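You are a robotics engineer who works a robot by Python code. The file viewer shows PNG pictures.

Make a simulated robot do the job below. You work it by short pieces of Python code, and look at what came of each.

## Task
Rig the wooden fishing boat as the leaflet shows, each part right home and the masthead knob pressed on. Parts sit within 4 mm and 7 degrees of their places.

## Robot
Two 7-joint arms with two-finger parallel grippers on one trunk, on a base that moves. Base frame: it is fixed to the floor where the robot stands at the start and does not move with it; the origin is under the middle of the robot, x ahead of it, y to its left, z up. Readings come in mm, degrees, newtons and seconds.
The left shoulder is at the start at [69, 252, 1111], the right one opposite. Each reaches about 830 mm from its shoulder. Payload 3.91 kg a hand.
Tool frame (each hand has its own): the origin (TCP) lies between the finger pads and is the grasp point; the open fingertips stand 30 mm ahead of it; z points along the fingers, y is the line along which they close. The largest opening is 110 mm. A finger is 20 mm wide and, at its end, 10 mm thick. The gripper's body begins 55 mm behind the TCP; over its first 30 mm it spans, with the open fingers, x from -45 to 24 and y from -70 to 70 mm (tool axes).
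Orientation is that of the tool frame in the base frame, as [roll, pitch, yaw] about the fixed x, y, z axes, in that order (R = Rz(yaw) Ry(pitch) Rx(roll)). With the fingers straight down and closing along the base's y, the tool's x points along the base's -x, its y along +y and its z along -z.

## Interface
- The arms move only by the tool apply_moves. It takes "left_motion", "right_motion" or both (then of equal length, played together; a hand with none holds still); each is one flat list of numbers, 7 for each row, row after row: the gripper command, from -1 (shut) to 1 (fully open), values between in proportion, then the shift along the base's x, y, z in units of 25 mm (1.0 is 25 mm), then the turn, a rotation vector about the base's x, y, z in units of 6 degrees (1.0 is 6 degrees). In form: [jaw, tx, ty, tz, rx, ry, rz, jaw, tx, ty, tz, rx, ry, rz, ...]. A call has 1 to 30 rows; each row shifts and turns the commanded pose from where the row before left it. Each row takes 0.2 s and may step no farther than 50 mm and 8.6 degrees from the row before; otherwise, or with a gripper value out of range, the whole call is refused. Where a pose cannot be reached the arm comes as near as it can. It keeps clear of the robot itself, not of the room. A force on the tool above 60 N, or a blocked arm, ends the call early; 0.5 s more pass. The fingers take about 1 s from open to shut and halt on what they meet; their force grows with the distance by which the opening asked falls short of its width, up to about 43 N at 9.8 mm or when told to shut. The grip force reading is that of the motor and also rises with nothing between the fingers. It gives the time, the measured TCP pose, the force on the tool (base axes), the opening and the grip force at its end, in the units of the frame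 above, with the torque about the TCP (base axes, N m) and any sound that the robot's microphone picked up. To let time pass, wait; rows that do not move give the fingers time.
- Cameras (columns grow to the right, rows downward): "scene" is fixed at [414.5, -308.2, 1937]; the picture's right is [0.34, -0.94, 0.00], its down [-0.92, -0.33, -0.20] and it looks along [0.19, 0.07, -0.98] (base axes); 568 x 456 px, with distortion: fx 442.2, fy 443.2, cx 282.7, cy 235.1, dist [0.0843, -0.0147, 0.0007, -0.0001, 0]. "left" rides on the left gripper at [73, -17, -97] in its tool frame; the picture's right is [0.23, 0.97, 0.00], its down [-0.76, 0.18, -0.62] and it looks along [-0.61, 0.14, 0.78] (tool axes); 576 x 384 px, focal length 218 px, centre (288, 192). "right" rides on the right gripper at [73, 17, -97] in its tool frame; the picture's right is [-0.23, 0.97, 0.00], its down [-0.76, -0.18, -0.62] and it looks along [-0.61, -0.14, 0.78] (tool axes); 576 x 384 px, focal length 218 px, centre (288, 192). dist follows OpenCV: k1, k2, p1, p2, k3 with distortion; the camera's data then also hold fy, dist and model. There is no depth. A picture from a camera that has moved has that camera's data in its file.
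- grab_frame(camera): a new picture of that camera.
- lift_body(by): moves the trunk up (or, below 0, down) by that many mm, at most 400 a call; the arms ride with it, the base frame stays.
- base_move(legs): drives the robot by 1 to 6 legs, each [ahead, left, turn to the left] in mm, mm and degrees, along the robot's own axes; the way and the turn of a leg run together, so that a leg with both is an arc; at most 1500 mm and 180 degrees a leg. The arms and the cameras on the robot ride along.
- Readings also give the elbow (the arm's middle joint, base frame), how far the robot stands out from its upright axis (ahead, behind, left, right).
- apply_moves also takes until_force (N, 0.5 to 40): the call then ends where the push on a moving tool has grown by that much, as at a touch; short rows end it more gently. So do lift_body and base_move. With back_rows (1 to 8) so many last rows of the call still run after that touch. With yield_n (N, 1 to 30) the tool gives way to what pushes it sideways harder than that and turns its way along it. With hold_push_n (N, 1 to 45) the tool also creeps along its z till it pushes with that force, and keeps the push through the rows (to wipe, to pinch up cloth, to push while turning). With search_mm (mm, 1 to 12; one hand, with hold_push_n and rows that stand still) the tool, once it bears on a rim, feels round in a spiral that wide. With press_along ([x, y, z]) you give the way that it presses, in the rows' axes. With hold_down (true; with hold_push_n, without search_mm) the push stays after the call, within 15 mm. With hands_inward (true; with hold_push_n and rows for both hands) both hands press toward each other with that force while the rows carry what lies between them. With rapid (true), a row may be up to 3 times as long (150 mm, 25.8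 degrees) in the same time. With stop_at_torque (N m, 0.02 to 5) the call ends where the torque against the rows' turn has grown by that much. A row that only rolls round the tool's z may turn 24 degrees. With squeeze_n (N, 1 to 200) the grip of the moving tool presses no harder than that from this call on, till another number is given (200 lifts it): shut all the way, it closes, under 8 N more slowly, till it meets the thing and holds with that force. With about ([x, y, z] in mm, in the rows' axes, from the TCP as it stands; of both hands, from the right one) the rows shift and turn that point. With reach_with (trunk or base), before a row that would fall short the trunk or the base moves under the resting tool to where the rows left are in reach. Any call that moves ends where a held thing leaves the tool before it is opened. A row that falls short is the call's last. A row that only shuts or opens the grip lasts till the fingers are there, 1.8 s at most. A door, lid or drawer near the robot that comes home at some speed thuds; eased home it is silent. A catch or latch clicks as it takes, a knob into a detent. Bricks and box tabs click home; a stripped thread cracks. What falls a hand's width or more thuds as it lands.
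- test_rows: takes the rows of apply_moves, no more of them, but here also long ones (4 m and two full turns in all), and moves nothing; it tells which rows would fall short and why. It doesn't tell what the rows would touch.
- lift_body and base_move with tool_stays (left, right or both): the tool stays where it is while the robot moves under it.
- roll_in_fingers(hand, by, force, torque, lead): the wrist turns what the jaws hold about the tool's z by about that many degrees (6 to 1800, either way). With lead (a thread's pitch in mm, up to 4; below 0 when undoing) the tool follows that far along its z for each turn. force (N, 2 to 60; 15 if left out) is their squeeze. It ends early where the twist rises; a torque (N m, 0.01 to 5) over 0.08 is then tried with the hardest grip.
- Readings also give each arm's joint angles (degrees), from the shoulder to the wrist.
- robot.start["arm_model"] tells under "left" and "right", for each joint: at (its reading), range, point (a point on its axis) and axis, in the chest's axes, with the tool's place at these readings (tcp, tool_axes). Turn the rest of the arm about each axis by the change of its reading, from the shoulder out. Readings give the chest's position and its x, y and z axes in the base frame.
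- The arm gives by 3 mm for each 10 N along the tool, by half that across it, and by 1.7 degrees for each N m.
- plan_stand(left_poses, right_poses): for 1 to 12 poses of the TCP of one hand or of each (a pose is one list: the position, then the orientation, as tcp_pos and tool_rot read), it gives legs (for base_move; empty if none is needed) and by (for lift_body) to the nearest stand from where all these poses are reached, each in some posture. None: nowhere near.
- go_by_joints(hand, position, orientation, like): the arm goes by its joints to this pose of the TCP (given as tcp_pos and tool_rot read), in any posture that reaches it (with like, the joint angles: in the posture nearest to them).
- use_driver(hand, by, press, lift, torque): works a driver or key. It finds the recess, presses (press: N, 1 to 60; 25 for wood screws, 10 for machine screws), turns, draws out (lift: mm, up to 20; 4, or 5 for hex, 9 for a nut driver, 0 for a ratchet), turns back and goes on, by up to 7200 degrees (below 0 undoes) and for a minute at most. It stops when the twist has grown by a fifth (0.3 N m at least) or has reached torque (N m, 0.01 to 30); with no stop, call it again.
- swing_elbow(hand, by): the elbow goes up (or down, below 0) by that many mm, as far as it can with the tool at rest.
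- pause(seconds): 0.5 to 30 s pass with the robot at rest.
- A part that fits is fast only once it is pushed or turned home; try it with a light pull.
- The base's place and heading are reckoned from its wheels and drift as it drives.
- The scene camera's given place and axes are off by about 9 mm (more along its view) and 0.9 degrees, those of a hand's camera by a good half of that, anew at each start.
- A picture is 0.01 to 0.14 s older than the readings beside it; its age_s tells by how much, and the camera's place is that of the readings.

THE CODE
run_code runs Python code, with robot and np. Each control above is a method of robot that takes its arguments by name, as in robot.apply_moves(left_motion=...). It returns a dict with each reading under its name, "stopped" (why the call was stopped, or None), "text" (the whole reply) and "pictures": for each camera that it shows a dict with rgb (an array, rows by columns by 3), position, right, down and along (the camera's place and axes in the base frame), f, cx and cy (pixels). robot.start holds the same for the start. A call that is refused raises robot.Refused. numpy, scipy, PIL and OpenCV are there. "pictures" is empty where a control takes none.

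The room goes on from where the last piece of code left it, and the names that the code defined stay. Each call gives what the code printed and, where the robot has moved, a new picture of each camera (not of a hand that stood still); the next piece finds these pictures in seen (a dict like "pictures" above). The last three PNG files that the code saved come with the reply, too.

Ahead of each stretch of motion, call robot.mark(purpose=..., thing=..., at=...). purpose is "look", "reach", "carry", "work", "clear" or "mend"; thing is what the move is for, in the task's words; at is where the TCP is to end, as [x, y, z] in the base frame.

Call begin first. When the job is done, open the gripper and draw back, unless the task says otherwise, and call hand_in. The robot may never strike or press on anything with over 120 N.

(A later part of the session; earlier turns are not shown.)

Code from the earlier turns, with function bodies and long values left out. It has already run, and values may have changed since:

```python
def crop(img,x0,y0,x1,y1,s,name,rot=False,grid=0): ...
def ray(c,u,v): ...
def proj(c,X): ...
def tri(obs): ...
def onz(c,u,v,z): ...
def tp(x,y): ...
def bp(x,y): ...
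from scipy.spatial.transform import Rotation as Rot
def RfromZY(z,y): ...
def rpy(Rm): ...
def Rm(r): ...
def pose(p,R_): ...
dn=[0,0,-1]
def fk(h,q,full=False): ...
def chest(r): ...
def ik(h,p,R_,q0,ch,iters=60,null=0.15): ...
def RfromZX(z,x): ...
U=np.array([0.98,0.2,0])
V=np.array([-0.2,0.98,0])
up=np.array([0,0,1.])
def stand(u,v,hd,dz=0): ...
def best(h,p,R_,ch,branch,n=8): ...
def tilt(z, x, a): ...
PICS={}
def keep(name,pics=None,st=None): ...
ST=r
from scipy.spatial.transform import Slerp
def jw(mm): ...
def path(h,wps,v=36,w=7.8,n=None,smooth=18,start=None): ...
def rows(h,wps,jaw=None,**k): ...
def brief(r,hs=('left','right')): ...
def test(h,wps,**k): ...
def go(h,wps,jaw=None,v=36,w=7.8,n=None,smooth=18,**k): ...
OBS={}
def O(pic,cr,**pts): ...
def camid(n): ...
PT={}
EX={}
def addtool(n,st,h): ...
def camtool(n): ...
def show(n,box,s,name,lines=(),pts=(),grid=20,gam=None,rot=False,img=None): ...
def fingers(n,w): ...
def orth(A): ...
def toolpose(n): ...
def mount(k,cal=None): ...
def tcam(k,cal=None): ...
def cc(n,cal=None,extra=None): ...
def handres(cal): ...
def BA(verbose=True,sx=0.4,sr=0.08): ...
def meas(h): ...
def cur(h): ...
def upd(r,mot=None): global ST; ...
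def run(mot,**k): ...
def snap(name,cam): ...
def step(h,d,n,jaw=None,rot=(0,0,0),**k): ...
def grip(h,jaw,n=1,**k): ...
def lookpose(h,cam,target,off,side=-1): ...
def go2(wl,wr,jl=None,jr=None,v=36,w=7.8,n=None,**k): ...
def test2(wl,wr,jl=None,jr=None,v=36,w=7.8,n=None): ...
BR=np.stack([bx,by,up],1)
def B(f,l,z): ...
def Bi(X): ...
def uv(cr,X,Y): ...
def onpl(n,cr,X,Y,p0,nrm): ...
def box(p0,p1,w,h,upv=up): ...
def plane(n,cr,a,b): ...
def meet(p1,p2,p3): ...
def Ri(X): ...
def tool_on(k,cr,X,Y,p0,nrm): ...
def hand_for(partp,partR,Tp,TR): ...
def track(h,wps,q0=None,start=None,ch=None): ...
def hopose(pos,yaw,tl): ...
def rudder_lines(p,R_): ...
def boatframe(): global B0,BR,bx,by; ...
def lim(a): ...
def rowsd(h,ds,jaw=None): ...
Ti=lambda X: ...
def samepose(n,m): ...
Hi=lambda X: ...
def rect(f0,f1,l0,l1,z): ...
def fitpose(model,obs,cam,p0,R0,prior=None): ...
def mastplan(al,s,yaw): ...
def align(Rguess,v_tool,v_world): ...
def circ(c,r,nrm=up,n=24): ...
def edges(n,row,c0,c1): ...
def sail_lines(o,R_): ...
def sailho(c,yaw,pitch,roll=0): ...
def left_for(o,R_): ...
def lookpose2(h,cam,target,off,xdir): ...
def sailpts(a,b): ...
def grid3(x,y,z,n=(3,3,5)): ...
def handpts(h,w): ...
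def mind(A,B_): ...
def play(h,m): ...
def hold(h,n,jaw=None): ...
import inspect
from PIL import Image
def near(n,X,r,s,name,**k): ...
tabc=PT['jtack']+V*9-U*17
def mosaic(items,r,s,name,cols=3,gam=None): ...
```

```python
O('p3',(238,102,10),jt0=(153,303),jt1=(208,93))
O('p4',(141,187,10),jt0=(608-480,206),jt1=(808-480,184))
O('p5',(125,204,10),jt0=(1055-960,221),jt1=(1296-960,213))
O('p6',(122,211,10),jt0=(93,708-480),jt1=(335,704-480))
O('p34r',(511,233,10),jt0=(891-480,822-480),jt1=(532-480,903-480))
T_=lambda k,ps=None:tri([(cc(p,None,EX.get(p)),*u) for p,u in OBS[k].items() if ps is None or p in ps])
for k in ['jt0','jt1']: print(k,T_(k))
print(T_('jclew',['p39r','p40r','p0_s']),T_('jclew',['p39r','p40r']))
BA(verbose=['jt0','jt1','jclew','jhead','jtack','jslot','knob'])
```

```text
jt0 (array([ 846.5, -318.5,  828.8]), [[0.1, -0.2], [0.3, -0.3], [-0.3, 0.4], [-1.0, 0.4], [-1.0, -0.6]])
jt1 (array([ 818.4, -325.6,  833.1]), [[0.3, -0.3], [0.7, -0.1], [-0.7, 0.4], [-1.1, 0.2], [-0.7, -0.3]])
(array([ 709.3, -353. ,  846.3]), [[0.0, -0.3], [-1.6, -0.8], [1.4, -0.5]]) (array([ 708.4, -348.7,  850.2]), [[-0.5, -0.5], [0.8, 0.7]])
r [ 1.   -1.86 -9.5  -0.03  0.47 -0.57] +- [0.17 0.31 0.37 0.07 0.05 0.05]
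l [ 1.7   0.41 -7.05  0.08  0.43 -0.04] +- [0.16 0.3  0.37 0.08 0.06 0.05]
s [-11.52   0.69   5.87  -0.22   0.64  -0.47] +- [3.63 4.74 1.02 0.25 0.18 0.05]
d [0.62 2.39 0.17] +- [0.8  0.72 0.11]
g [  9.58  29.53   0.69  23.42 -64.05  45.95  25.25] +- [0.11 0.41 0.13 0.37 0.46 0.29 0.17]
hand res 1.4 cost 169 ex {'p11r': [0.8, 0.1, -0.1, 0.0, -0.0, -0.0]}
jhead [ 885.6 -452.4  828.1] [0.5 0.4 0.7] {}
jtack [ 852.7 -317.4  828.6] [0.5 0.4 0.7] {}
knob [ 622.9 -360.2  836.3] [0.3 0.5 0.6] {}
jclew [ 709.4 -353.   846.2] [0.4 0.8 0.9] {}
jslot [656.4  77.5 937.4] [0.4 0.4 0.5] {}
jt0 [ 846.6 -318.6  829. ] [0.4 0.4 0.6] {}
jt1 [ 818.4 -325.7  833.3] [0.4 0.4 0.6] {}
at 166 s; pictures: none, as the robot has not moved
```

```python
jf=PT['jclew']-PT['jtack'];jz=PT['jhead']-PT['jtack'];print(np.linalg.norm(jf),np.linalg.norm(jz),np.degrees(np.arccos(jf@jz/np.linalg.norm(jf)/np.linalg.norm(jz))))
jz/=np.linalg.norm(jz);jf-=jz*(jf@jz);jf/=np.linalg.norm(jf);jl=np.cross(jz,jf)
JR0=np.stack([jf,jl,jz],1);JO0=PT['jtack']+jl*1.8
print(JR0.round(3),[(JR0.T@(PT[k]-JO0)).round(1) for k in ['jt0','jt1','jclew','jhead']])
for n,cr,pts in [('p3',(238,102,10),[(290,350),(306,336),(367,168),(352,142)]),('p34r',(511,233,10),[(878-480,630-480),(833-480,600-480),(535-480,668-480),(513-480,705-480)])]:
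    print([(JR0.T@(onpl(n,cr,X,Y,PT['jt0'],jl)-JO0)).round(1) for X,Y in pts])
ch=chest(ST);print(ch)
print(robot.start['arm_model']['left'])
```

```text
148.74578507015198 138.9625493863605 89.7854874701626
[[-0.965 -0.116  0.237]
 [-0.236 -0.025 -0.971]
 [ 0.119 -0.993 -0.003]] [array([ 6.2, -1.5, -0.2]), array([35.6, -2.3, -0.1]), array([148.7,  -1.8,   0.6]), array([ -0. ,  -1.8, 139. ])]
[array([  6.2,  -1.5, -18.1]), array([  8.9,  -1.5, -19.4]), array([ 33. ,  -1.5, -19.8]), array([ 35.4,  -1.5, -17.2])]
[array([  6.3,  -1.5, -16.4]), array([  9.6,  -1.5, -19.7]), array([ 33. ,  -1.5, -19.2]), array([ 35. ,  -1.5, -16.5])]
(array([ 179.6,   68.7, 1205.9]), array([[ 0.9162, -0.228 ,  0.3296],
       [ 0.2146,  0.9737,  0.0772],
       [-0.3385,  0.    ,  0.941 ]]))
{'at': [137.75, 16.66, -62.86, 103.8, 117.8, -115.17, 97.96], 'range': [[-66.0, 170.0], [-23.0, 147.0], [-147.0, 147.0], [2.0, 144.0], [-164.0, 164.0], [-115.0, 115.0], [-172.0, 172.0]], 'point': [[20.0, 182.0, 0.0], [20.0, 252.0, 0.0], [84.3, 280.6, 70.8], [229.4, 321.9, 250.9], [216.0, 236.0, 305.8], [150.2, 48.8, 371.0], [176.8, 48.7, 322.9]], 'axis': [[0.0, -1.0, 0.0], [-0.7403, 0.0, 0.6723], [-0.6441, -0.2868, -0.7092], [0.7467, -0.437, -0.5015], [0.3149, 0.8963, -0.3122], [-0.8665, 0.1373, -0.4799], [-0.4844, 0.0005, 0.8749]], 'slides': [False, False, False, False, False, False, False], 'tcp': [242.2, 48.7, 204.8], 'tool_axes': [[-0.8749, -0.0012, -0.4844], [-0.0008, 1.0, -0.001], [0.4844, -0.0005, -0.8749]]}
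at 166 s; pictures: none, as the robot has not moved
```

```python
JOf=B(36.7-20.8,0,939);JRf=BR.copy()
print(BR.round(3))
def pinchJ(a,f,depth,xs=1):
    # hand tilted by a from the bow side; crosses hypotenuse at f; fingertips depth inside
    z=np.array([-np.sin(np.radians(a)),0,-np.cos(np.radians(a))]);x=xs*np.array([np.cos(np.radians(a)),0,-np.sin(np.radians(a))])
    e=np.array([f,0,139*(1-f/148.7)]);return e+z*(depth-30),RfromZX(z,x)
def armpts(h,q,ch):
    pos,Rt,pts,axs=fk(h,q,True);P=np.array(pts)@ch[1].T+ch[0];return P
def segd(A,B_,pts):
    t=np.clip((pts-A)@(B_-A)/((B_-A)@(B_-A)),0,1);return np.linalg.norm(pts-(A+t[:,None]*(B_-A)),axis=1).min()
mastp=np.array([B(0,0,z) for z in np.linspace(950,1145,20)])
sailp=np.array([B(f,0,z) for f,z in [(-93,1107),(-50,1083),(-120,962),(-105,1040)]])
ql=np.array(ST['left_joint angles'])
for xs in (1,-1):
  for a in (-10,0,10,20,30):
    for f in (55,70,90):
        pj,Rj=pinchJ(a,f,40,xs);p=JOf+JRf@pj;R_=JRf@Rj
        best=None
        for q0 in [ql,ql+[0,0,0,0,0,0,-180],np.array([100,20,-60,60,90,-80,0]),np.array([100,20,-60,60,-90,80,0]),np.array([100,40,-90,60,90,-80,-90])]:
            q,e,m,el=ik('left',p,R_,q0,ch,80)
            if best is None or (e,-m)<best[0] or (e<1 and m>best[2]): best=((round(e) if e>1 else 0,-m),q,m,el,e)
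        _,q,m,el,e=best;P=armpts('left',q,ch)
        hp=handpts('left',30)@R_.T+p
        print(xs,a,f,'err',round(e,1),'m',round(m),q.round(),'el',el.round(),'forearm-mast',round(segd(P[3],P[5],mastp)),'hand-mast',round(mind(hp,mastp)))
```

```text
[[ 0.14  0.99  0.  ]
 [-0.99  0.14  0.  ]
 [ 0.   -0.    1.  ]]
1 -10 55 err 0.0 m 16 [112.  -7. -93.  66. -83.  79. -23.] el [ 474.  323. 1212.] forearm-mast 63 hand-mast 7
1 -10 70 err 0.0 m 13 [107. -10. -88.  62.  90. -82. 157.] el [ 474.  307. 1185.] forearm-mast 51 hand-mast 10
1 -10 90 err 0.0 m 9 [108. -14. -93.  57. -86.  78. -25.] el [ 473.  283. 1187.] forearm-mast 47 hand-mast 25
1 0 55 err 0.0 m 10 [111. -13. -91.  58.  92. -90. 156.] el [ 473.  289. 1207.] forearm-mast 71 hand-mast 17
1 0 70 err 0.0 m 7 [109. -16. -90.  54.  89. -90. 155.] el [ 471.  271. 1193.] forearm-mast 64 hand-mast 31
1 0 90 err 0.0 m 2 [106. -21. -89.  47.  86. -89. 153.] el [ 466.  244. 1180.] forearm-mast 64 hand-mast 51
1 10 55 err 0.0 m 3 [111. -20. -90.  49.  87. -99. 153.] el [ 468.  250. 1203.] forearm-mast 80 hand-mast 35
1 10 70 err 10.0 m 0 [110. -23. -92.  44.  87. -97. 152.] el [ 463.  232. 1198.] forearm-mast 76 hand-mast 49
1 10 90 err 87.9 m 0 [106. -23. -90.  36.  81. -97. 149.] el [ 463.  232. 1180.] forearm-mast 42 hand-mast 69
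1 20 55 err 66.8 m 0 [ 110.  -23.  -92.   38.   82. -106.  149.] el [ 463.  232. 1200.] forearm-mast 65 hand-mast 44
1 20 70 err 121.6 m 0 [ 109.  -23.  -93.   33.   81. -105.  147.] el [ 463.  232. 1192.] forearm-mast 43 hand-mast 59
1 20 90 err 128.2 m 0 [ 105.  -23.  -91.   36.   77. -105.  150.] el [ 463.  232. 1177.] forearm-mast 36 hand-mast 79
1 30 55 err 165.6 m 0 [ 109.  -23.  -95.   29.   77. -112.  145.] el [ 463.  232. 1194.] forearm-mast 41 hand-mast 45
1 30 70 err 114.0 m 0 [ 105.  -23.  -87.   39.   68. -115.  150.] el [ 462.  232. 1176.] forearm-mast 50 hand-mast 59
1 30 90 err 179.4 m 0 [ 104.  -23.  -91.   34.   71. -114.  150.] el [ 462.  232. 1171.] forearm-mast 25 hand-mast 79
-1 -10 55 err 0.0 m 16 [109.  -7. -87.  66.  92. -83. -23.] el [ 475.  324. 1194.] forearm-mast 61 hand-mast 5
-1 -10 70 err 0.0 m 13 [107. -10. -87.  62.  90. -82. -23.] el [ 474.  307. 1184.] forearm-mast 51 hand-mast 6
-1 -10 90 err 0.0 m 9 [104. -14. -87.  57.  88. -82. -25.] el [ 472.  283. 1171.] forearm-mast 45 hand-mast 7
-1 0 55 err 0.0 m 10 [112. -13. -91.  58.  92. -89. -24.] el [ 473.  289. 1208.] forearm-mast 71 hand-mast 9
-1 0 70 err 0.0 m 7 [109. -16. -91.  54.  90. -89. -25.] el [ 471.  271. 1197.] forearm-mast 65 hand-mast 5
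-1 0 90 err 0.0 m 2 [106. -21. -90.  48.  87. -89. -27.] el [ 466.  244. 1182.] forearm-mast 65 hand-mast 6
-1 10 55 err 0.0 m 3 [113. -20. -95.  49.  92. -97. -27.] el [ 467.  249. 1214.] forearm-mast 82 hand-mast 6
-1 10 70 err 10.0 m 0 [110. -23. -94.  44.  88. -97. -28.] el [ 463.  232. 1200.] forearm-mast 76 hand-mast 4
-1 10 90 err 87.4 m 0 [107. -23. -92.  36.  83. -96. -31.] el [ 463.  232. 1183.] forearm-mast 42 hand-mast 22
-1 20 55 err 67.4 m 0 [ 112.  -23.  -96.   38.   87. -104.  -31.] el [ 463.  232. 1208.] forearm-mast 67 hand-mast 6
-1 20 70 err 121.3 m 0 [ 109.  -23.  -94.   33.   82. -104.  -32.] el [ 463.  232. 1194.] forearm-mast 44 hand-mast 20
-1 20 90 err 129.3 m 0 [ 106.  -23.  -92.   35.   79. -105.  -30.] el [ 463.  232. 1179.] forearm-mast 36 hand-mast 40
-1 30 55 err 165.4 m 0 [ 110.  -23.  -96.   29.   79. -112.  -35.] el [ 463.  232. 1196.] forearm-mast 41 hand-mast 25
-1 30 70 err 118.7 m 0 [ 109.  -23.  -96.   39.   79. -113.  -29.] el [ 463.  232. 1191.] forearm-mast 52 hand-mast 40
-1 30 90 err 178.6 m 0 [ 107.  -23.  -98.   34. -101.  112.  151.] el [ 463.  232. 1179.] forearm-mast 26 hand-mast 60
at 166 s; pictures: none, as the robot has not moved
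```

```python
P=armpts('right',np.array(ST['right_joint angles']),ch);print(P.round(),meas('right')[0])
ls=[P]
for t in np.linspace(0,1,6): ls.append(circ(P[3]+(P[5]-P[3])*t,50))
pr,Rr=meas('right')
for d in (120,170,220): ls.append(circ(pr-Rr[:,2]*d,45))
show('p46s',(120,100,430,400),3,'a.png',grid=None,lines=ls)
```

```text
[[ 239. -104. 1199.]
 [ 255. -172. 1199.]
 [ 303. -259. 1187.]
 [ 441. -448. 1163.]
 [ 495. -363. 1180.]
 [ 548. -164. 1217.]
 [ 569. -116. 1201.]] [ 621.1    1.3 1158. ]
at 166 s; pictures: a.png
```

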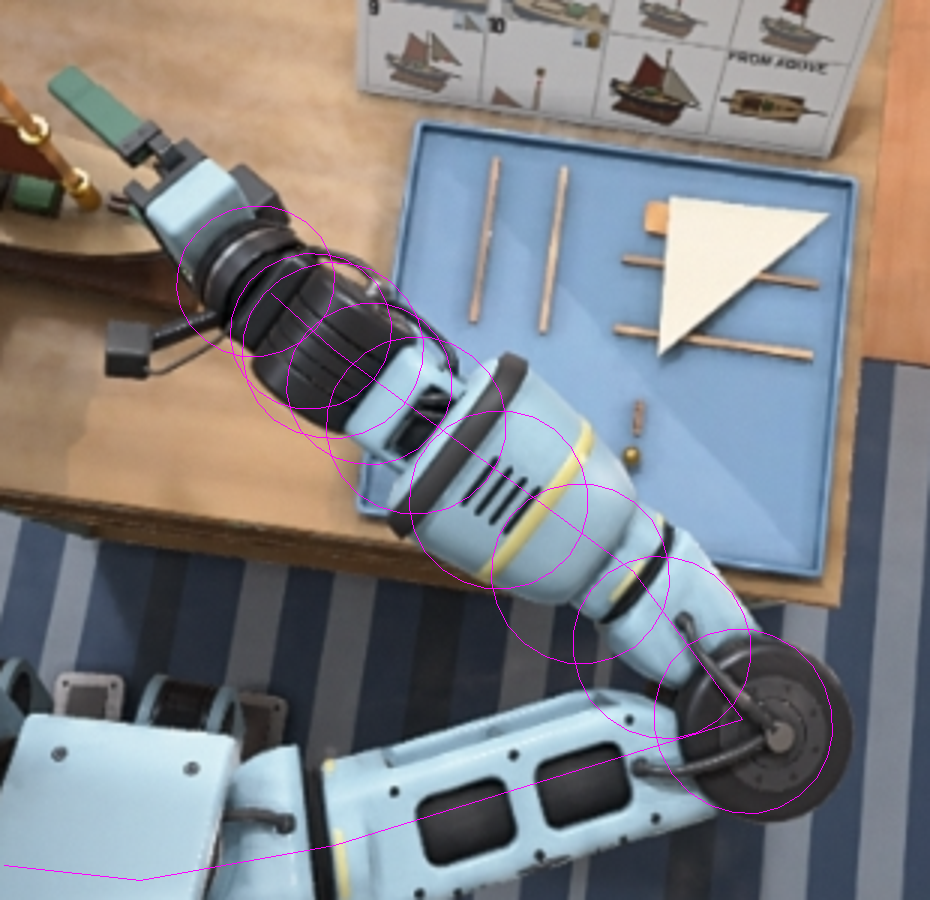

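```python
p,R_=cur('left')
dback=-R_[:,2]*70+up*8
robot.mark(purpose='clear',thing='mainsail',at=(p+dback).tolist())
m=hold('left',2,jw(24))+rowsd('left',[dback*w for w in (0.12,0.25,0.33,0.3)],jaw=jw(30))
r=run({'left':m})
snap('p47r','right');snap('p47l','left');snap('p47s','scene')
show('p47r',(110,0,330,150),5,'a.png',grid=None)
show('p47r',(165,30,215,80),18,'b.png',grid=None,gam=0.6)
print(toolpose('p42l'),toolpose('p42r'))
```

```text
t 168.4 stopped None
left [628.7, 285.6, 1026.5] [178.8, -70.5, -80.9] F [-0.6, 0.0, 0.0] T [0.0, -0.01, -0.01] w 29.9 0.1 q [73.2, 41.0, -53.3, 89.5, 125.5, -63.9, 111.8]
>> left joints allow a turn about the tool's z of: [290.0, -80.0]
(array([ 592.85977399,   -2.00978814, 1073.31848093]), array([[-0.85733949, -0.10718694,  0.50346793],
       [-0.48697483,  0.48584068, -0.72581978],
       [-0.1668068 , -0.86745017, -0.46872774]])) (array([ 568.63362133,  -62.90599482, 1068.48863876]), array([[-9.76603059e-01, -1.86664386e-01, -1.06784228e-01],
       [-2.15049819e-01,  8.47234976e-01,  4.85743215e-01],
       [-1.99626602e-04,  4.97342239e-01, -8.67554412e-01]]))
at 168 s; pictures: scene, left, a.png, b.png
```

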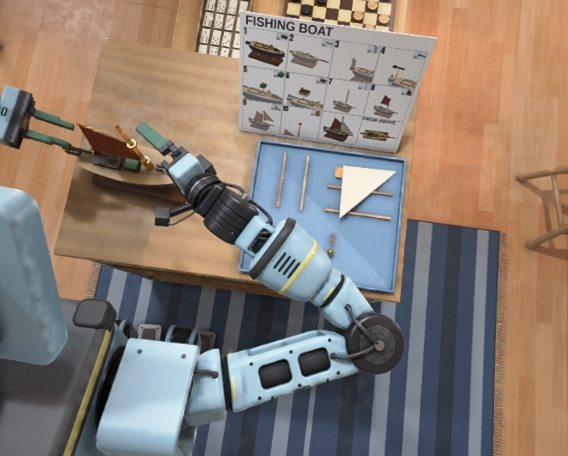

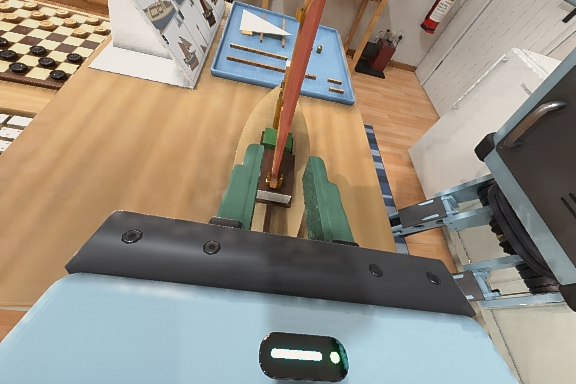

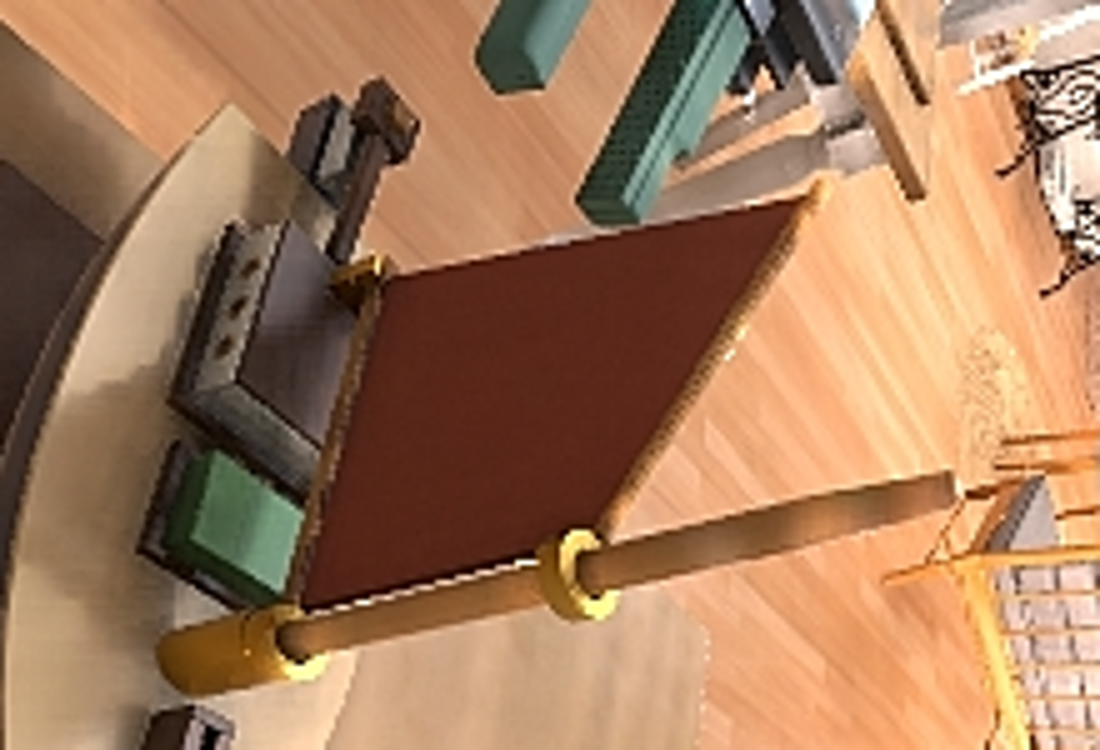

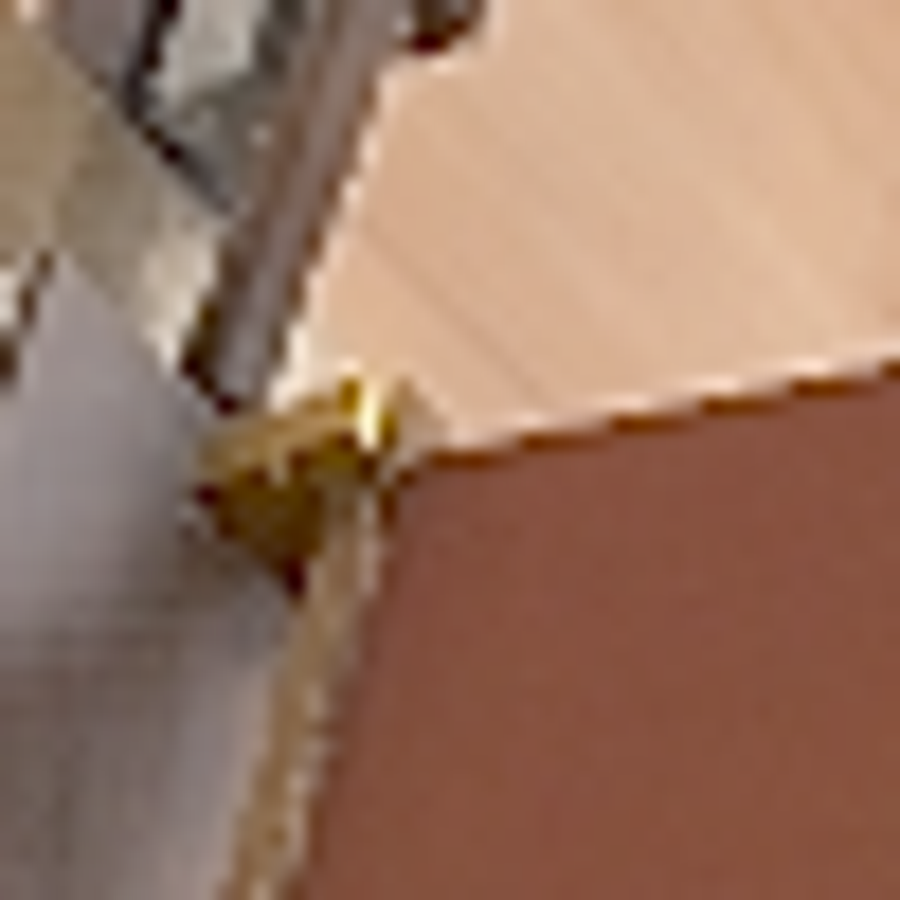

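```python
show('p47l',(235,90,325,240),6,'a.png',grid=None,gam=0.7)
qr=np.array(ST['right_joint angles']);ql=np.array(ST['left_joint angles'])
# pick pose
fh=jf.copy();fh[2]=0;fh/=np.linalg.norm(fh)
tc=JO0+JR0@[20.8,0,-11.8]
Rpick=RfromZX(dn,-jz);ppick=np.array([tc[0],tc[1],825.3+30])
print(tc,Rpick.round(3))
print(track('right',[(ppick+[0,0,80],Rpick),(ppick,None)]))
Tj_R=Rpick.T@JR0;Tj_p=Rpick.T@(JO0-ppick)
```

```text
[ 829.62382478 -310.8719104   829.29101956] [[-0.237  0.971  0.   ]
 [ 0.971  0.237  0.   ]
 [ 0.     0.    -1.   ]]
(array([ 87.00735823,  47.7963062 , -74.61073674,  47.0075927 ,
        80.10947485, -78.43570797,  87.62705027]), 8, np.float64(0.0), array([ 530., -341., 1112.]))
at 168 s; pictures: a.png
```

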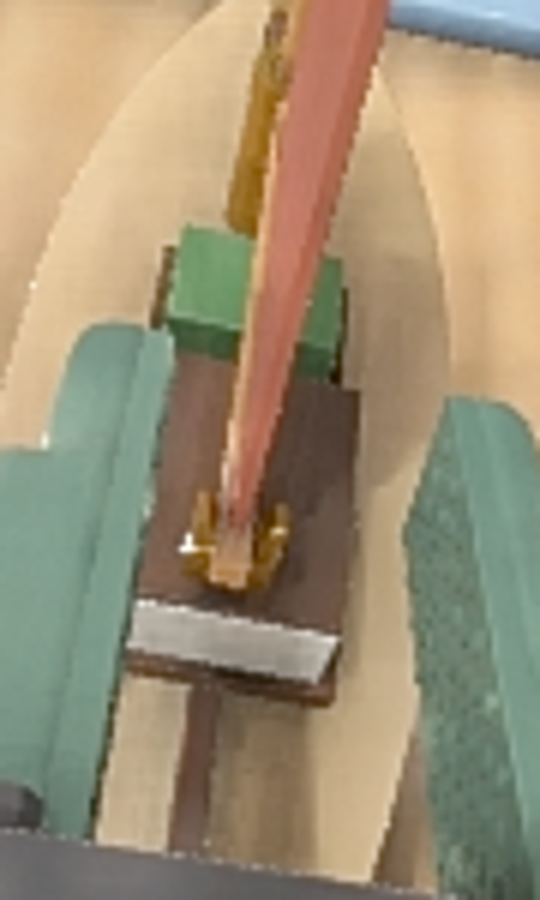

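```python
qp=track('right',[(ppick+[0,0,80],Rpick),(ppick,None)])[0]
for xs in (1,-1):
  for a in (10,25,40,55):
    pj,Rj=pinchJ(a,68,38,xs);p=JOf+JRf@pj;R_=JRf@Rj
    q,e,m,el=ik('right',p,R_,np.array([80,50,-70,100,80,-60,110 if xs<0 else -60.]),ch,80)
    hp=handpts('right',30)@R_.T+p
    print(xs,a,pj.round(),'err',round(e,1),'m',round(m),q.round(),'el',el.round(),'hand-mast',round(mind(hp,mastp)))
```

```text
1 10 [67.  0. 68.] err 0.0 m 32 [106.  39. -87. 103.  91. -83. -22.] el [ 567. -292. 1185.] hand-mast 48
1 25 [65.  0. 68.] err 0.0 m 39 [ 95.  45. -74. 105.  93. -75. -27.] el [ 547. -325. 1143.] hand-mast 61
1 40 [63.  0. 69.] err 0.0 m 38 [ 82.  48. -62. 106.  97. -68. -36.] el [ 523. -346. 1101.] hand-mast 54
1 55 [61.  0. 71.] err 0.0 m 39 [ 68.  48. -48. 105. 103. -63. -46.] el [ 496. -354. 1055.] hand-mast 49
-1 10 [67.  0. 68.] err 0.0 m 14 [107.  39. -87. 103.  92. -82. 158.] el [ 567. -292. 1186.] hand-mast 0
-1 25 [65.  0. 68.] err 0.0 m 20 [ 97.  45. -76. 105.  94. -74. 152.] el [ 548. -326. 1149.] hand-mast 29
-1 40 [63.  0. 69.] err 0.0 m 28 [ 88.  50. -69. 106. 100. -64. 144.] el [ 526. -351. 1120.] hand-mast 54
-1 55 [61.  0. 71.] err 0.0 m 39 [ 76.  51. -58. 105. 109. -57. 132.] el [ 503. -365. 1084.] hand-mast 49
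at 168 s; pictures: none, as the robot has not moved
```

```python
pj2,Rj2=pinchJ(45,68,38,-1)
def leftJ(beta,zc=85,depth=26):
    b=np.radians(beta);z=np.array([np.cos(b),0,-np.sin(b)]);x=np.array([np.sin(b),0,np.cos(b)])
    return np.array([0,0,zc])+z*(depth-30),RfromZX(z,x)
boatp=np.vstack([mastp,[B(f,0,z) for f in (-30,-60,-90,-120) for z in (960,1000,1040)],[B(-93,0,1107),B(-70,0,1095),B(-45,0,1080),B(-105,0,1070)],[B(f,l,925) for f in range(-160,100,20) for l in(-50,0,50)],[B(f,0,932) for f in range(100,220,15)],[B(-185,0,960),B(-160,0,955)]])
def jibpose(c,yaw,roll,pitch=0):
    R_=Rot.from_euler('z',yaw,degrees=True).as_matrix()@Rot.from_euler('y',pitch,degrees=True).as_matrix()@Rot.from_euler('x',roll,degrees=True).as_matrix()
    return np.array(c,float)-R_@[40,0,50],R_
res=[]
import itertools,time
t0=time.time()
for c,yaw,roll,pitch,beta in itertools.product([(540,-40,1050),(570,-80,1050),(540,-20,1110),(580,-60,1110)],(-70,-55),(-30,-50),(0,),(0,20)):
    o,R_=jibpose(c,yaw,roll,pitch)
    p1,R1=hand_for(o,R_,Tj_p,Tj_R);pl,Rl=leftJ(beta);pl=o+R_@pl;Rl=R_@Rl;p2=o+R_@pj2;R2=R_@Rj2
    q1,e1,m1,_=ik('right',p1,R1,np.array([80,50,-70,110,80,-60,50.]),ch,40)
    q2,e2,m2,_=ik('right',p2,R2,np.array([80,50,-70,110,80,-60,120.]),ch,40)
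    q3,e3,m3,_=ik('left',pl,Rl,ql,ch,40)
    P=armpts('left',q3,ch)
    cl=min(mind(handpts('left',30)@Rl.T+pl,boatp),segd(P[3],P[5],boatp)-62);c1=mind(handpts('right',40)@R1.T+p1,boatp)
    res.append((min(m1,m2,m3) if max(e1,e2,e3)<2 else -1,c,yaw,roll,beta,q1.round(),q2.round(),q3.round(),round(cl),round(c1)))
res.sort(key=lambda r:-r[0])
for r_ in res[:14]:print(*r_)
print(time.time()-t0,jibpose((0,0,0),-70,-40)[1].round(2))
```

```text
-1 (540, -40, 1050) -70 -30 0 [ 53.  75. -79. 144. -15. -85.  81.] [ 92.  63. -71. 111. 135. -83. 142.] [ 96.  23. -98. 118. 142.  15. 140.] 64 140
-1 (540, -40, 1050) -70 -30 20 [ 53.  75. -79. 144. -15. -85.  81.] [ 92.  63. -71. 111. 135. -83. 142.] [ 39. -22. -25. 114.  52. -94. 172.] 51 140
-1 (540, -40, 1050) -70 -50 0 [ 83.  73. -75. 144.  38. -90.  88.] [ 94.  58. -78. 101. 145. -91. 149.] [ 91.  23. -94. 116. 149.  11. 151.] 42 158
-1 (540, -40, 1050) -70 -50 20 [ 83.  73. -75. 144.  38. -90.  88.] [ 94.  58. -78. 101. 145. -91. 149.] [105.  21. -99. 108. 149. -11. 162.] 9 158
-1 (540, -40, 1050) -55 -30 0 [ 53.  99. -75. 144. -12. -47.  85.] [ 98.  56. -77. 104. 137. -94. 132.] [  96.   19. -102.  127.  154.   42.  128.] 96 142
-1 (540, -40, 1050) -55 -30 20 [ 53.  99. -75. 144. -12. -47.  85.] [ 98.  56. -77. 104. 137. -94. 132.] [ 28. -23. -29. 125.  32. -91. 172.] 78 142
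-1 (540, -40, 1050) -55 -50 0 [ 77.  95. -68. 144.  48. -59.  63.] [ 101.   49.  -86.   94.  146. -102.  141.] [ 89.  21. -96. 125. 157.  37. 140.] 84 160
-1 (540, -40, 1050) -55 -50 20 [ 77.  95. -68. 144.  48. -59.  63.] [ 101.   49.  -86.   94.  146. -102.  141.] [ 25. -23. -20. 121.  39. -97. 172.] 46 160
-1 (570, -80, 1050) -70 -30 0 [ 54.  92. -75. 144. -11. -66.  89.] [ 92.  65. -70. 104. 136. -90. 136.] [ 95.  15. -96. 109. 143.  13. 141.] 42 134
-1 (570, -80, 1050) -70 -30 20 [ 54.  92. -75. 144. -11. -66.  89.] [ 92.  65. -70. 104. 136. -90. 136.] [ 45. -22. -29. 104.  51. -86. 172.] 28 134
-1 (570, -80, 1050) -70 -50 0 [ 78.  90. -68. 144.  43. -71.  78.] [ 95.  59. -79.  94. 145. -99. 144.] [ 91.  15. -93. 107. 149.  10. 151.] 15 152
-1 (570, -80, 1050) -70 -50 20 [ 78.  90. -68. 144.  43. -71.  78.] [ 95.  59. -79.  94. 145. -99. 144.] [103.  13. -97.  98. 149. -13. 164.] 5 152
-1 (570, -80, 1050) -55 -30 0 [ 57. 102. -75. 144. -10. -35.  87.] [  99.   58.  -78.   97.  137. -100.  126.] [  97.   11. -100.  117.  156.   40.  128.] 81 138
-1 (570, -80, 1050) -55 -30 20 [ 57. 102. -75. 144. -10. -35.  87.] [  99.   58.  -78.   97.  137. -100.  126.] [ 32. -23. -32. 115.  30. -84. 172.] 68 138
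2.6397929191589355 [[ 0.34  0.72  0.6 ]
 [-0.94  0.26  0.22]
 [ 0.   -0.64  0.77]]
at 168 s; pictures: none, as the robot has not moved
```

```python
def leftJ(beta,s=1,zc=85,depth=26):
    b=np.radians(beta);z=np.array([np.cos(b),0,-np.sin(b)]);x=s*np.array([np.sin(b),0,np.cos(b)])
    return np.array([0,0,zc])+z*(depth-30),RfromZX(z,x)
res=[]
for c,yaw,roll,pitch,beta,s in itertools.product([(560,-40,1030),(590,-90,1030),(590,-70,1090)],(-70,-55),(-65,-85),(0,20),(0,),(1,-1)):
    o,R_=jibpose(c,yaw,roll,pitch)
    p1,R1=hand_for(o,R_,Tj_p,Tj_R);pl0,Rl0=leftJ(beta,s);pl=o+R_@pl0;Rl=R_@Rl0
    q1,e1,m1,_=ik('right',p1,R1,np.array([80,50,-70,110,80,-60,50.]),ch,40)
    q3,e3,m3,_=ik('left',pl,Rl,ql+[0,0,0,0,0,0,40 if s>0 else -100],ch,40)
    P=armpts('left',q3,ch)
    cl=min(mind(handpts('left',30)@Rl.T+pl,boatp),segd(P[3],P[5],boatp)-62)
    ob,Rb=jibpose(c,yaw,-10,pitch);p2=ob+Rb@pj2;R2=Rb@Rj2;plb=ob+Rb@pl0;Rlb=Rb@Rl0
    q2,e2,m2,_=ik('right',p2,R2,np.array([80,50,-70,110,80,-60,120.]),ch,40)
    q4,e4,m4,_=ik('left',plb,Rlb,q3-[0,0,0,0,0,0,60],ch,40)
    res.append((round(min(m1,m2,m3,m4)) if max(e1,e2,e3,e4)<2 else -1,c,yaw,roll,pitch,s,q1.round(),q2.round(),q3.round(),q4.round(),round(cl)))
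res.sort(key=lambda r:-r[0])
for r_ in res[:16]:print(*r_)
```

```text
14 (590, -70, 1090) -55 -85 20 -1 [ 99.  73. -61. 130. 118. -86.  39.] [ 80.  60. -52.  96. 142. -95. 112.] [ 76.   6. -64. 114.  36. -56. 111.] [ 88.   4. -71. 114.  35. -56.  49.] 70
12 (590, -90, 1030) -55 -85 20 -1 [ 88.  79. -62. 132. 112. -80.  31.] [ 73.  62. -54.  94. 140. -95. 102.] [ 67.   3. -65. 109.  30. -52. 105.] [ 77.   2. -73. 111.  27. -53.  45.] 81
8 (590, -70, 1090) -70 -85 20 -1 [ 98.  73. -59. 136. 113. -81.  58.] [ 69.  68. -43. 106. 141. -81. 118.] [ 91.  11. -74. 104.  67. -36.  92.] [ 95.   9. -75. 107.  62. -38.  28.] 35
8 (590, -70, 1090) -55 -85 0 -1 [116.  65. -75. 136. 107. -94.  51.] [ 98.  61. -67. 102. 133. -94. 119.] [ 54.   4. -55. 114.  28. -36.  92.] [ 62.   4. -62. 118.  18. -40.  35.] 70
6 (560, -40, 1030) -55 -85 20 -1 [ 91.  71. -64. 138. 108. -77.  44.] [ 71.  59. -53. 102. 137. -87. 109.] [ 63.  12. -63. 121.  31. -54. 104.] [ 73.  10. -69. 123.  28. -57.  42.] 85
6 (590, -90, 1030) -70 -85 20 -1 [ 87.  80. -60. 138. 106. -74.  50.] [ 61.  69. -44. 103. 140. -80. 108.] [ 83.   8. -76. 100.  61. -33.  89.] [ 86.   6. -77. 104.  55. -36.  25.] 35
6 (590, -70, 1090) -70 -85 0 -1 [118.  62. -76. 138. 105. -93.  71.] [ 93.  68. -62. 110. 130. -84. 130.] [ 78.  14. -73. 103.  68. -14.  79.] [ 77.  12. -70. 110.  52. -21.  20.] 32
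4 (590, -90, 1030) -55 -85 0 -1 [104.  71. -74. 140.  97. -89.  47.] [ 90.  64. -67. 102. 128. -91. 112.] [ 47.   2. -57. 107.  29. -29.  83.] [ 52.   2. -62. 112.  16. -33.  25.] 43
2 (590, -90, 1030) -70 -85 0 1 [106.  68. -76. 142.  95. -89.  67.] [ 83.  71. -61. 110. 126. -81. 122.] [ 82.  12. -87.  97. 160.   1. 167.] [ 94.  12. -97. 104. 135.  13. 128.] 8
2 (590, -90, 1030) -70 -85 0 -1 [106.  68. -76. 142.  95. -89.  67.] [ 83.  71. -61. 110. 126. -81. 122.] [ 73.  11. -77.  97.  79.  -9.  60.] [ 69.   9. -71. 104.  55. -17.   8.] 34
0 (560, -40, 1030) -70 -85 20 -1 [ 91.  70. -63. 144. 100. -74.  65.] [ 61.  67. -45. 112. 136. -72. 115.] [ 80.  18. -74. 111.  61. -35.  90.] [ 83.  15. -74. 115.  54. -39.  25.] 52
0 (560, -40, 1030) -55 -85 0 1 [109.  61. -79. 144.  96. -88.  61.] [ 89.  61. -67. 110. 126. -85. 120.] [ 73.  21. -84. 117. 163.  25. 156.] [  95.   17. -103.  123.  151.   41.  110.] 52
0 (560, -40, 1030) -55 -85 0 -1 [109.  61. -79. 144.  96. -88.  61.] [ 89.  61. -67. 110. 126. -85. 120.] [ 42.  10. -54. 117.  33. -31.  80.] [ 46.   9. -58. 123.  21. -36.  20.] 52
0 (590, -90, 1030) -55 -65 20 -1 [ 77.  92. -61. 144.  99. -52.  29.] [ 73.  62. -54.  94. 140. -95. 102.] [ 73.   4. -70. 109.  29. -50.  92.] [ 77.   2. -72. 111.  27. -53.  44.] 65
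0 (590, -90, 1030) -55 -85 0 1 [104.  71. -74. 140.  97. -89.  47.] [ 90.  64. -67. 102. 128. -91. 112.] [ 74.  11. -84. 107. 164.  24. 155.] [  95.    8. -101.  112.  153.   39.  111.] 29
0 (590, -70, 1090) -55 -65 20 -1 [ 87.  86. -55. 144. 105. -62.  38.] [ 80.  60. -52.  96. 142. -95. 112.] [ 83.   7. -68. 113.  37. -53.  98.] [ 88.   4. -70. 114.  35. -56.  49.] 53
at 168 s; pictures: none, as the robot has not moved
```

```python
def evalH(x,verbose=False):
    c=x[:3];yaw,roll,pitch,beta,rollb,pitchb,yawb=x[3:]
    o,R_=jibpose(c,yaw,roll,pitch)
    p1,R1=hand_for(o,R_,Tj_p,Tj_R);pl0,Rl0=leftJ(beta,-1);pl=o+R_@pl0;Rl=R_@Rl0
    q1,e1,m1,_=ik('right',p1,R1,np.array([95,70,-60,125,115,-85,40.]),ch,22)
    q3,e3,m3,_=ik('left',pl,Rl,np.array([76,6,-64,114,36,-56,111.]),ch,22)
    P=armpts('left',q3,ch)
    cl=min(mind(handpts('left',30)@Rl.T+pl,boatp),segd(P[3],P[5],boatp)-62)
    ob,Rb=jibpose(c,yawb,rollb,pitchb);p2=ob+Rb@pj2;R2=Rb@Rj2;plb=ob+Rb@pl0;Rlb=Rb@Rl0
    q2,e2,m2,_=ik('right',p2,R2,np.array([80,60,-52,96,142,-95,112.]),ch,22)
    q4,e4,m4,_=ik('left',plb,Rlb,np.array([88,4,-71,114,35,-56,49.]),ch,22)
    P=armpts('left',q4,ch)
    cl=min(cl,mind(handpts('left',30)@Rlb.T+plb,boatp),segd(P[3],P[5],boatp)-62)
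    ang=lambda A,B_:np.degrees(np.linalg.norm(Rot.from_matrix(A@B_.T).as_rotvec()))
    if verbose: print(q1.round(),q2.round(),q3.round(),q4.round(),round(cl),'turns',round(ang(R1,Rpick)),round(ang(R1,R2)),round(ang(Rl,Rlb)),round(ang(R2,JRf@Rj2)))
    return min(m1,m2,m3,m4,22)-max(e1,e2,e3,e4)-max(0,55-cl)-0.05*(ang(R1,Rpick)+ang(R1,R2)+ang(R2,JRf@Rj2)+0.5*ang(Rl,Rlb))
x=np.array([600,-90,1080,-58,-90,25,0,-15,15,-60.]);best=evalH(x,True);rng=np.random.default_rng(0);t0=time.time()
sg=np.array([12,12,12,3,4,4,3,5,4,3.])
while time.time()-t0<25:
    y=x+sg*rng.normal(size=10)*(rng.random(10)<0.5);y[6]=np.clip(y[6],-10,20);y[2]=np.clip(y[2],1000,1130)
    v=evalH(y)
    if v>best:x,best=y,v
print(x.round(),best);evalH(x,True)
```

```text
[ 95.  75. -60. 124. 123. -88.  34.] [ 81.  62. -54.  95. 140. -97. 116.] [ 79.   2. -64. 106.  43. -58. 109.] [ 85.   4. -72. 109.  36. -44.  47.] 64 turns 111 103 76 32
[ 597. -101. 1072.  -67.  -98.   28.   -7.    2.    7.  -61.] 8.902050667359745
[ 95.  75. -60. 122. 127. -90.  39.] [ 77.  71. -49. 107. 132. -84. 108.] [ 79.  -1. -64. 103.  44. -60. 113.] [ 76.   6. -75. 110.  13. -27.  41.] 64 turns 106 84 101 22
at 168 s; pictures: none, as the robot has not moved
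```

```python
XH=np.array([597,-101,1072,-67,-96,28,-5,-10,8,-62.])
oA,RA=jibpose(XH[:3],*XH[3:6]);pl0,Rl0=leftJ(XH[6],-1);plA=oA+RA@pl0;RlA=RA@Rl0
pw=plA-RlA[:,2]*85
pL,RL=cur('left');print(pL.round(),pw.round(),plA.round(),RlA.round(2))
Rmid=Slerp([0,1],Rot.from_matrix([RL,RlA]))(0.3).as_matrix()
wl=[(np.array([545,250,1070.]),Rmid),(pw,RlA)]
wr=[(np.array([690,-130,1090.]),Slerp([0,1],Rot.from_matrix([cur('right')[1],Rpick]))(0.45).as_matrix()),(ppick+[0,0,45],Rpick)]
N=max(len(rows('left',wl)),len(rows('right',wr)))//7
def clear2(ml,mr,obst=None):
    A=play('left',ml);B_=play('right',mr);q=np.array(ST['left_joint angles']);q2=np.array(ST['right_joint angles']);ob=boatp if obst is None else obst
    for (p,R_,w),(p2,R2,w2) in zip(A,B_):
        q,e,m,_=ik('left',p,R_,q,ch,14,null=0.1);q2,e2,m2,_=ik('right',p2,R2,q2,ch,14,null=0.1)
        hl=handpts('left',w)@R_.T+p;hr=handpts('right',w2)@R2.T+p2;P=armpts('left',q,ch);P2=armpts('right',q2,ch)
        print('L',p.round(),round(mind(hl,ob)),round(segd(P[3],P[5],ob)-62),round(m),'R',p2.round(),round(mind(hr,ob)),round(segd(P2[3],P2[5],ob)-62),round(m2),'LR',round(mind(hl,hr)))
    print(q.round(),q2.round())
ml=rows('left',wl,jw(30),n=N);mr=rows('right',wr,jw(42),n=N)
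clear2(ml,mr)
print(robot.test_rows(left_motion=ml,right_motion=mr)['text'])
```

```text
[ 629.  286. 1026.] [ 577.   15. 1130.] [ 613.  -50. 1089.] [[-0.86 -0.28  0.42]
 [-0.5   0.39 -0.77]
 [ 0.05 -0.88 -0.48]]
L [ 622.  283. 1030.] 25 152 41 R [ 627.   -8. 1154.] 90 248 8 LR 251
L [ 604.  275. 1039.] 14 157 44 R [ 638.  -31. 1142.] 106 259 10 LR 264
L [ 583.  266. 1050.] 24 166 39 R [ 652.  -57. 1129.] 133 270 13 LR 276
L [ 563.  257. 1061.] 40 179 32 R [ 666.  -83. 1115.] 139 274 16 LR 294
L [ 550.  243. 1070.] 55 180 27 R [ 679. -109. 1101.] 126 276 20 LR 312
L [ 549.  220. 1077.] 54 166 25 R [ 694. -134. 1084.] 117 274 24 LR 305
L [ 552.  195. 1084.] 55 148 24 R [ 710. -156. 1063.] 109 265 29 LR 288
L [ 556.  170. 1090.] 40 133 23 R [ 727. -178. 1040.] 110 255 34 LR 276
L [ 559.  145. 1097.] 39 121 22 R [ 743. -199. 1018.] 122 247 41 LR 269
L [ 563.  120. 1103.] 53 113 23 R [ 760. -221.  995.] 141 241 41 LR 267
L [ 566.   95. 1109.] 54 109 23 R [ 776. -242.  972.] 165 238 38 LR 270
L [ 570.   70. 1116.] 51 109 24 R [ 793. -264.  950.] 163 237 36 LR 274
L [ 573.   45. 1122.] 56 113 26 R [ 810. -285.  927.] 169 238 33 LR 283
L [ 576.   24. 1128.] 64 114 27 R [ 824. -303.  908.] 181 236 32 LR 296
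L [ 577.   15. 1130.] 68 115 28 R [ 830. -311.  900.] 187 234 32 LR 303
[ 87.  12. -64. 116.  56. -59. 116.] [ 91.  51. -74.  52.  80. -83.  90.]
every row is in reach
at 168 s; pictures: scene
```

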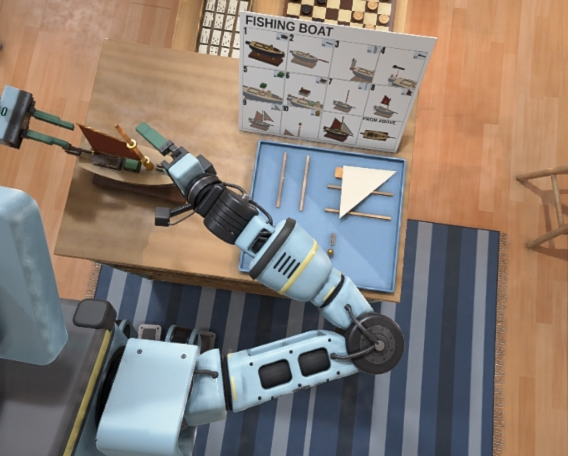

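```python
wl=[(np.array([565,288,1045.]),Slerp([0,1],Rot.from_matrix([RL,RlA]))(0.15).as_matrix()),(np.array([535,225,1075.]),Slerp([0,1],Rot.from_matrix([RL,RlA]))(0.35).as_matrix()),(pw,RlA)]
N=16
ml=rows('left',wl,jw(30),n=N);mr=rows('right',wr,jw(42),n=N)
A=play('left',ml);print([round(mind(handpts('left',w)@R_.T+p,boatp)) for p,R_,w in A])
t=robot.test_rows(left_motion=ml,right_motion=mr)['text'];print(t)
assert 'every row' in t
robot.mark(purpose='reach',thing='jib',at=ppick.tolist())
r=run({'left':ml,'right':mr})
snap('p48r','right');snap('p48l','left');snap('p48s','scene')
def jib_lines(o,R_,l=-1.8):
    W=lambda X:np.array(X,float)@R_.T+o
    return [W([[0,l,0],[148.7,l,0],[0,l,139],[0,l,0]]),W([[6.2,l,0],[6.2,l,-16.8],[9,l,-19.5],[32.7,l,-19.5],[35.4,l,-16.8],[35.4,l,0]])]
show('p48r',(180,60,420,260),4,'a.png',grid=None,lines=jib_lines(JO0,JR0))
```

```text
[28, 27, 39, 48, 56, 63, 66, 51, 40, 47, 62, 54, 53, 58, 65, 68]
every row is in reach
t 172.2 stopped None
left [574.9, 14.4, 1130.2] [-118.5, -2.9, -149.6] F [0.1, 0.1, 0.2] T [-0.04, 0.0, -0.01] w 29.9 0.1 q [94.6, 14.8, -71.2, 116.7, 56.6, -53.2, 121.6]
right [831.0, -311.2, 901.1] [-179.9, -0.2, 103.4] F [-0.3, 0.7, 0.3] T [-0.04, 0.01, 0.02] w 41.9 0.1 q [90.7, 50.6, -73.6, 52.1, 80.0, -83.9, 90.1]
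>> left joints allow a turn about the tool's z of: [360.0, -80.0]
>> right joints allow a turn about the tool's z of: [80.0, -260.0]
at 172 s; pictures: scene, right, left, a.png
```

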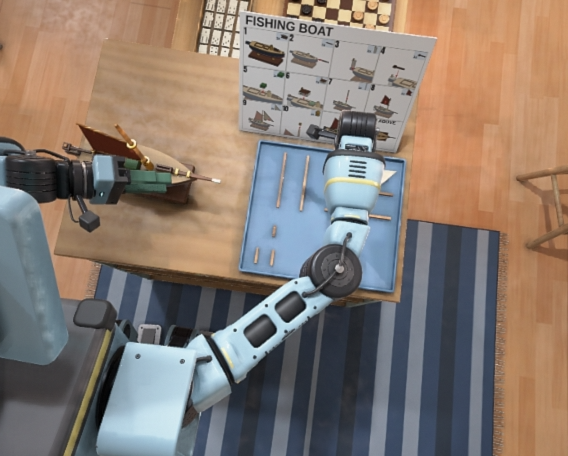

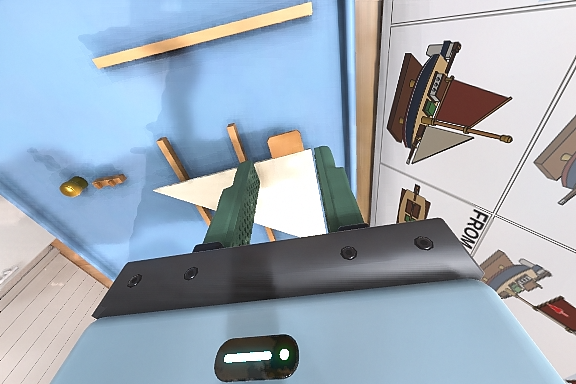

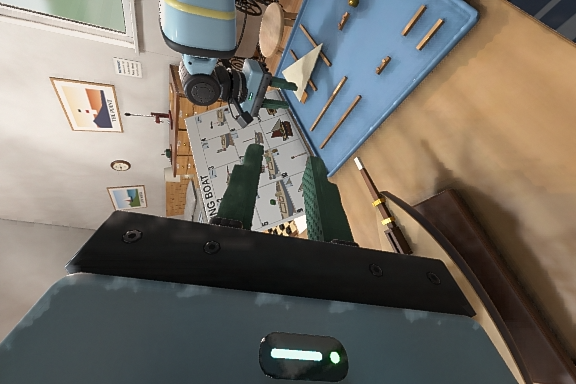

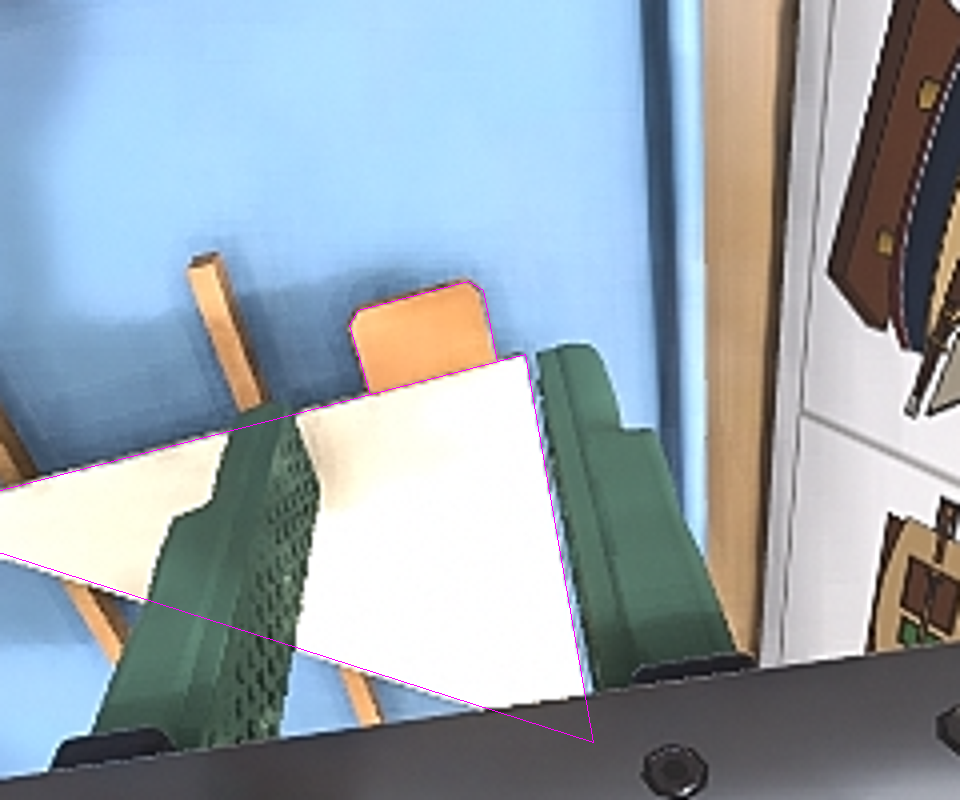

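```python
p,R_=cur('right');d=ppick+[-0.3,0,-0.5]-p;print(d)
r=go('right',[(p+d+[0,0,10],None)],jaw=jw(40),n=4) if False else None
ds=[d*w for w in [0.1]*8+[0.06,0.05,0.03,0.03,0.03]]
r=run({'right':rowsd('right',ds,jaw=jw(40))},until_force=3)
snap('p49r','right');snap('p49l','left')
show('p49r',(210,100,370,220),6,'a.png',grid=None,lines=jib_lines(JO0,JR0))
```

```text
[ -0.64404381   0.0820224  -45.7       ]
t 175.0 stopped None
right [829.4, -309.8, 855.9] [-179.8, -0.2, 103.5] F [-1.0, -0.2, 1.0] T [0.03, -0.02, 0.02] w 40.1 0.1 q [86.5, 47.9, -73.1, 47.5, 79.4, -79.2, 88.0]
>> right joints allow a turn about the tool's z of: [80.0, -260.0]
at 175 s; pictures: scene, right, a.png
```

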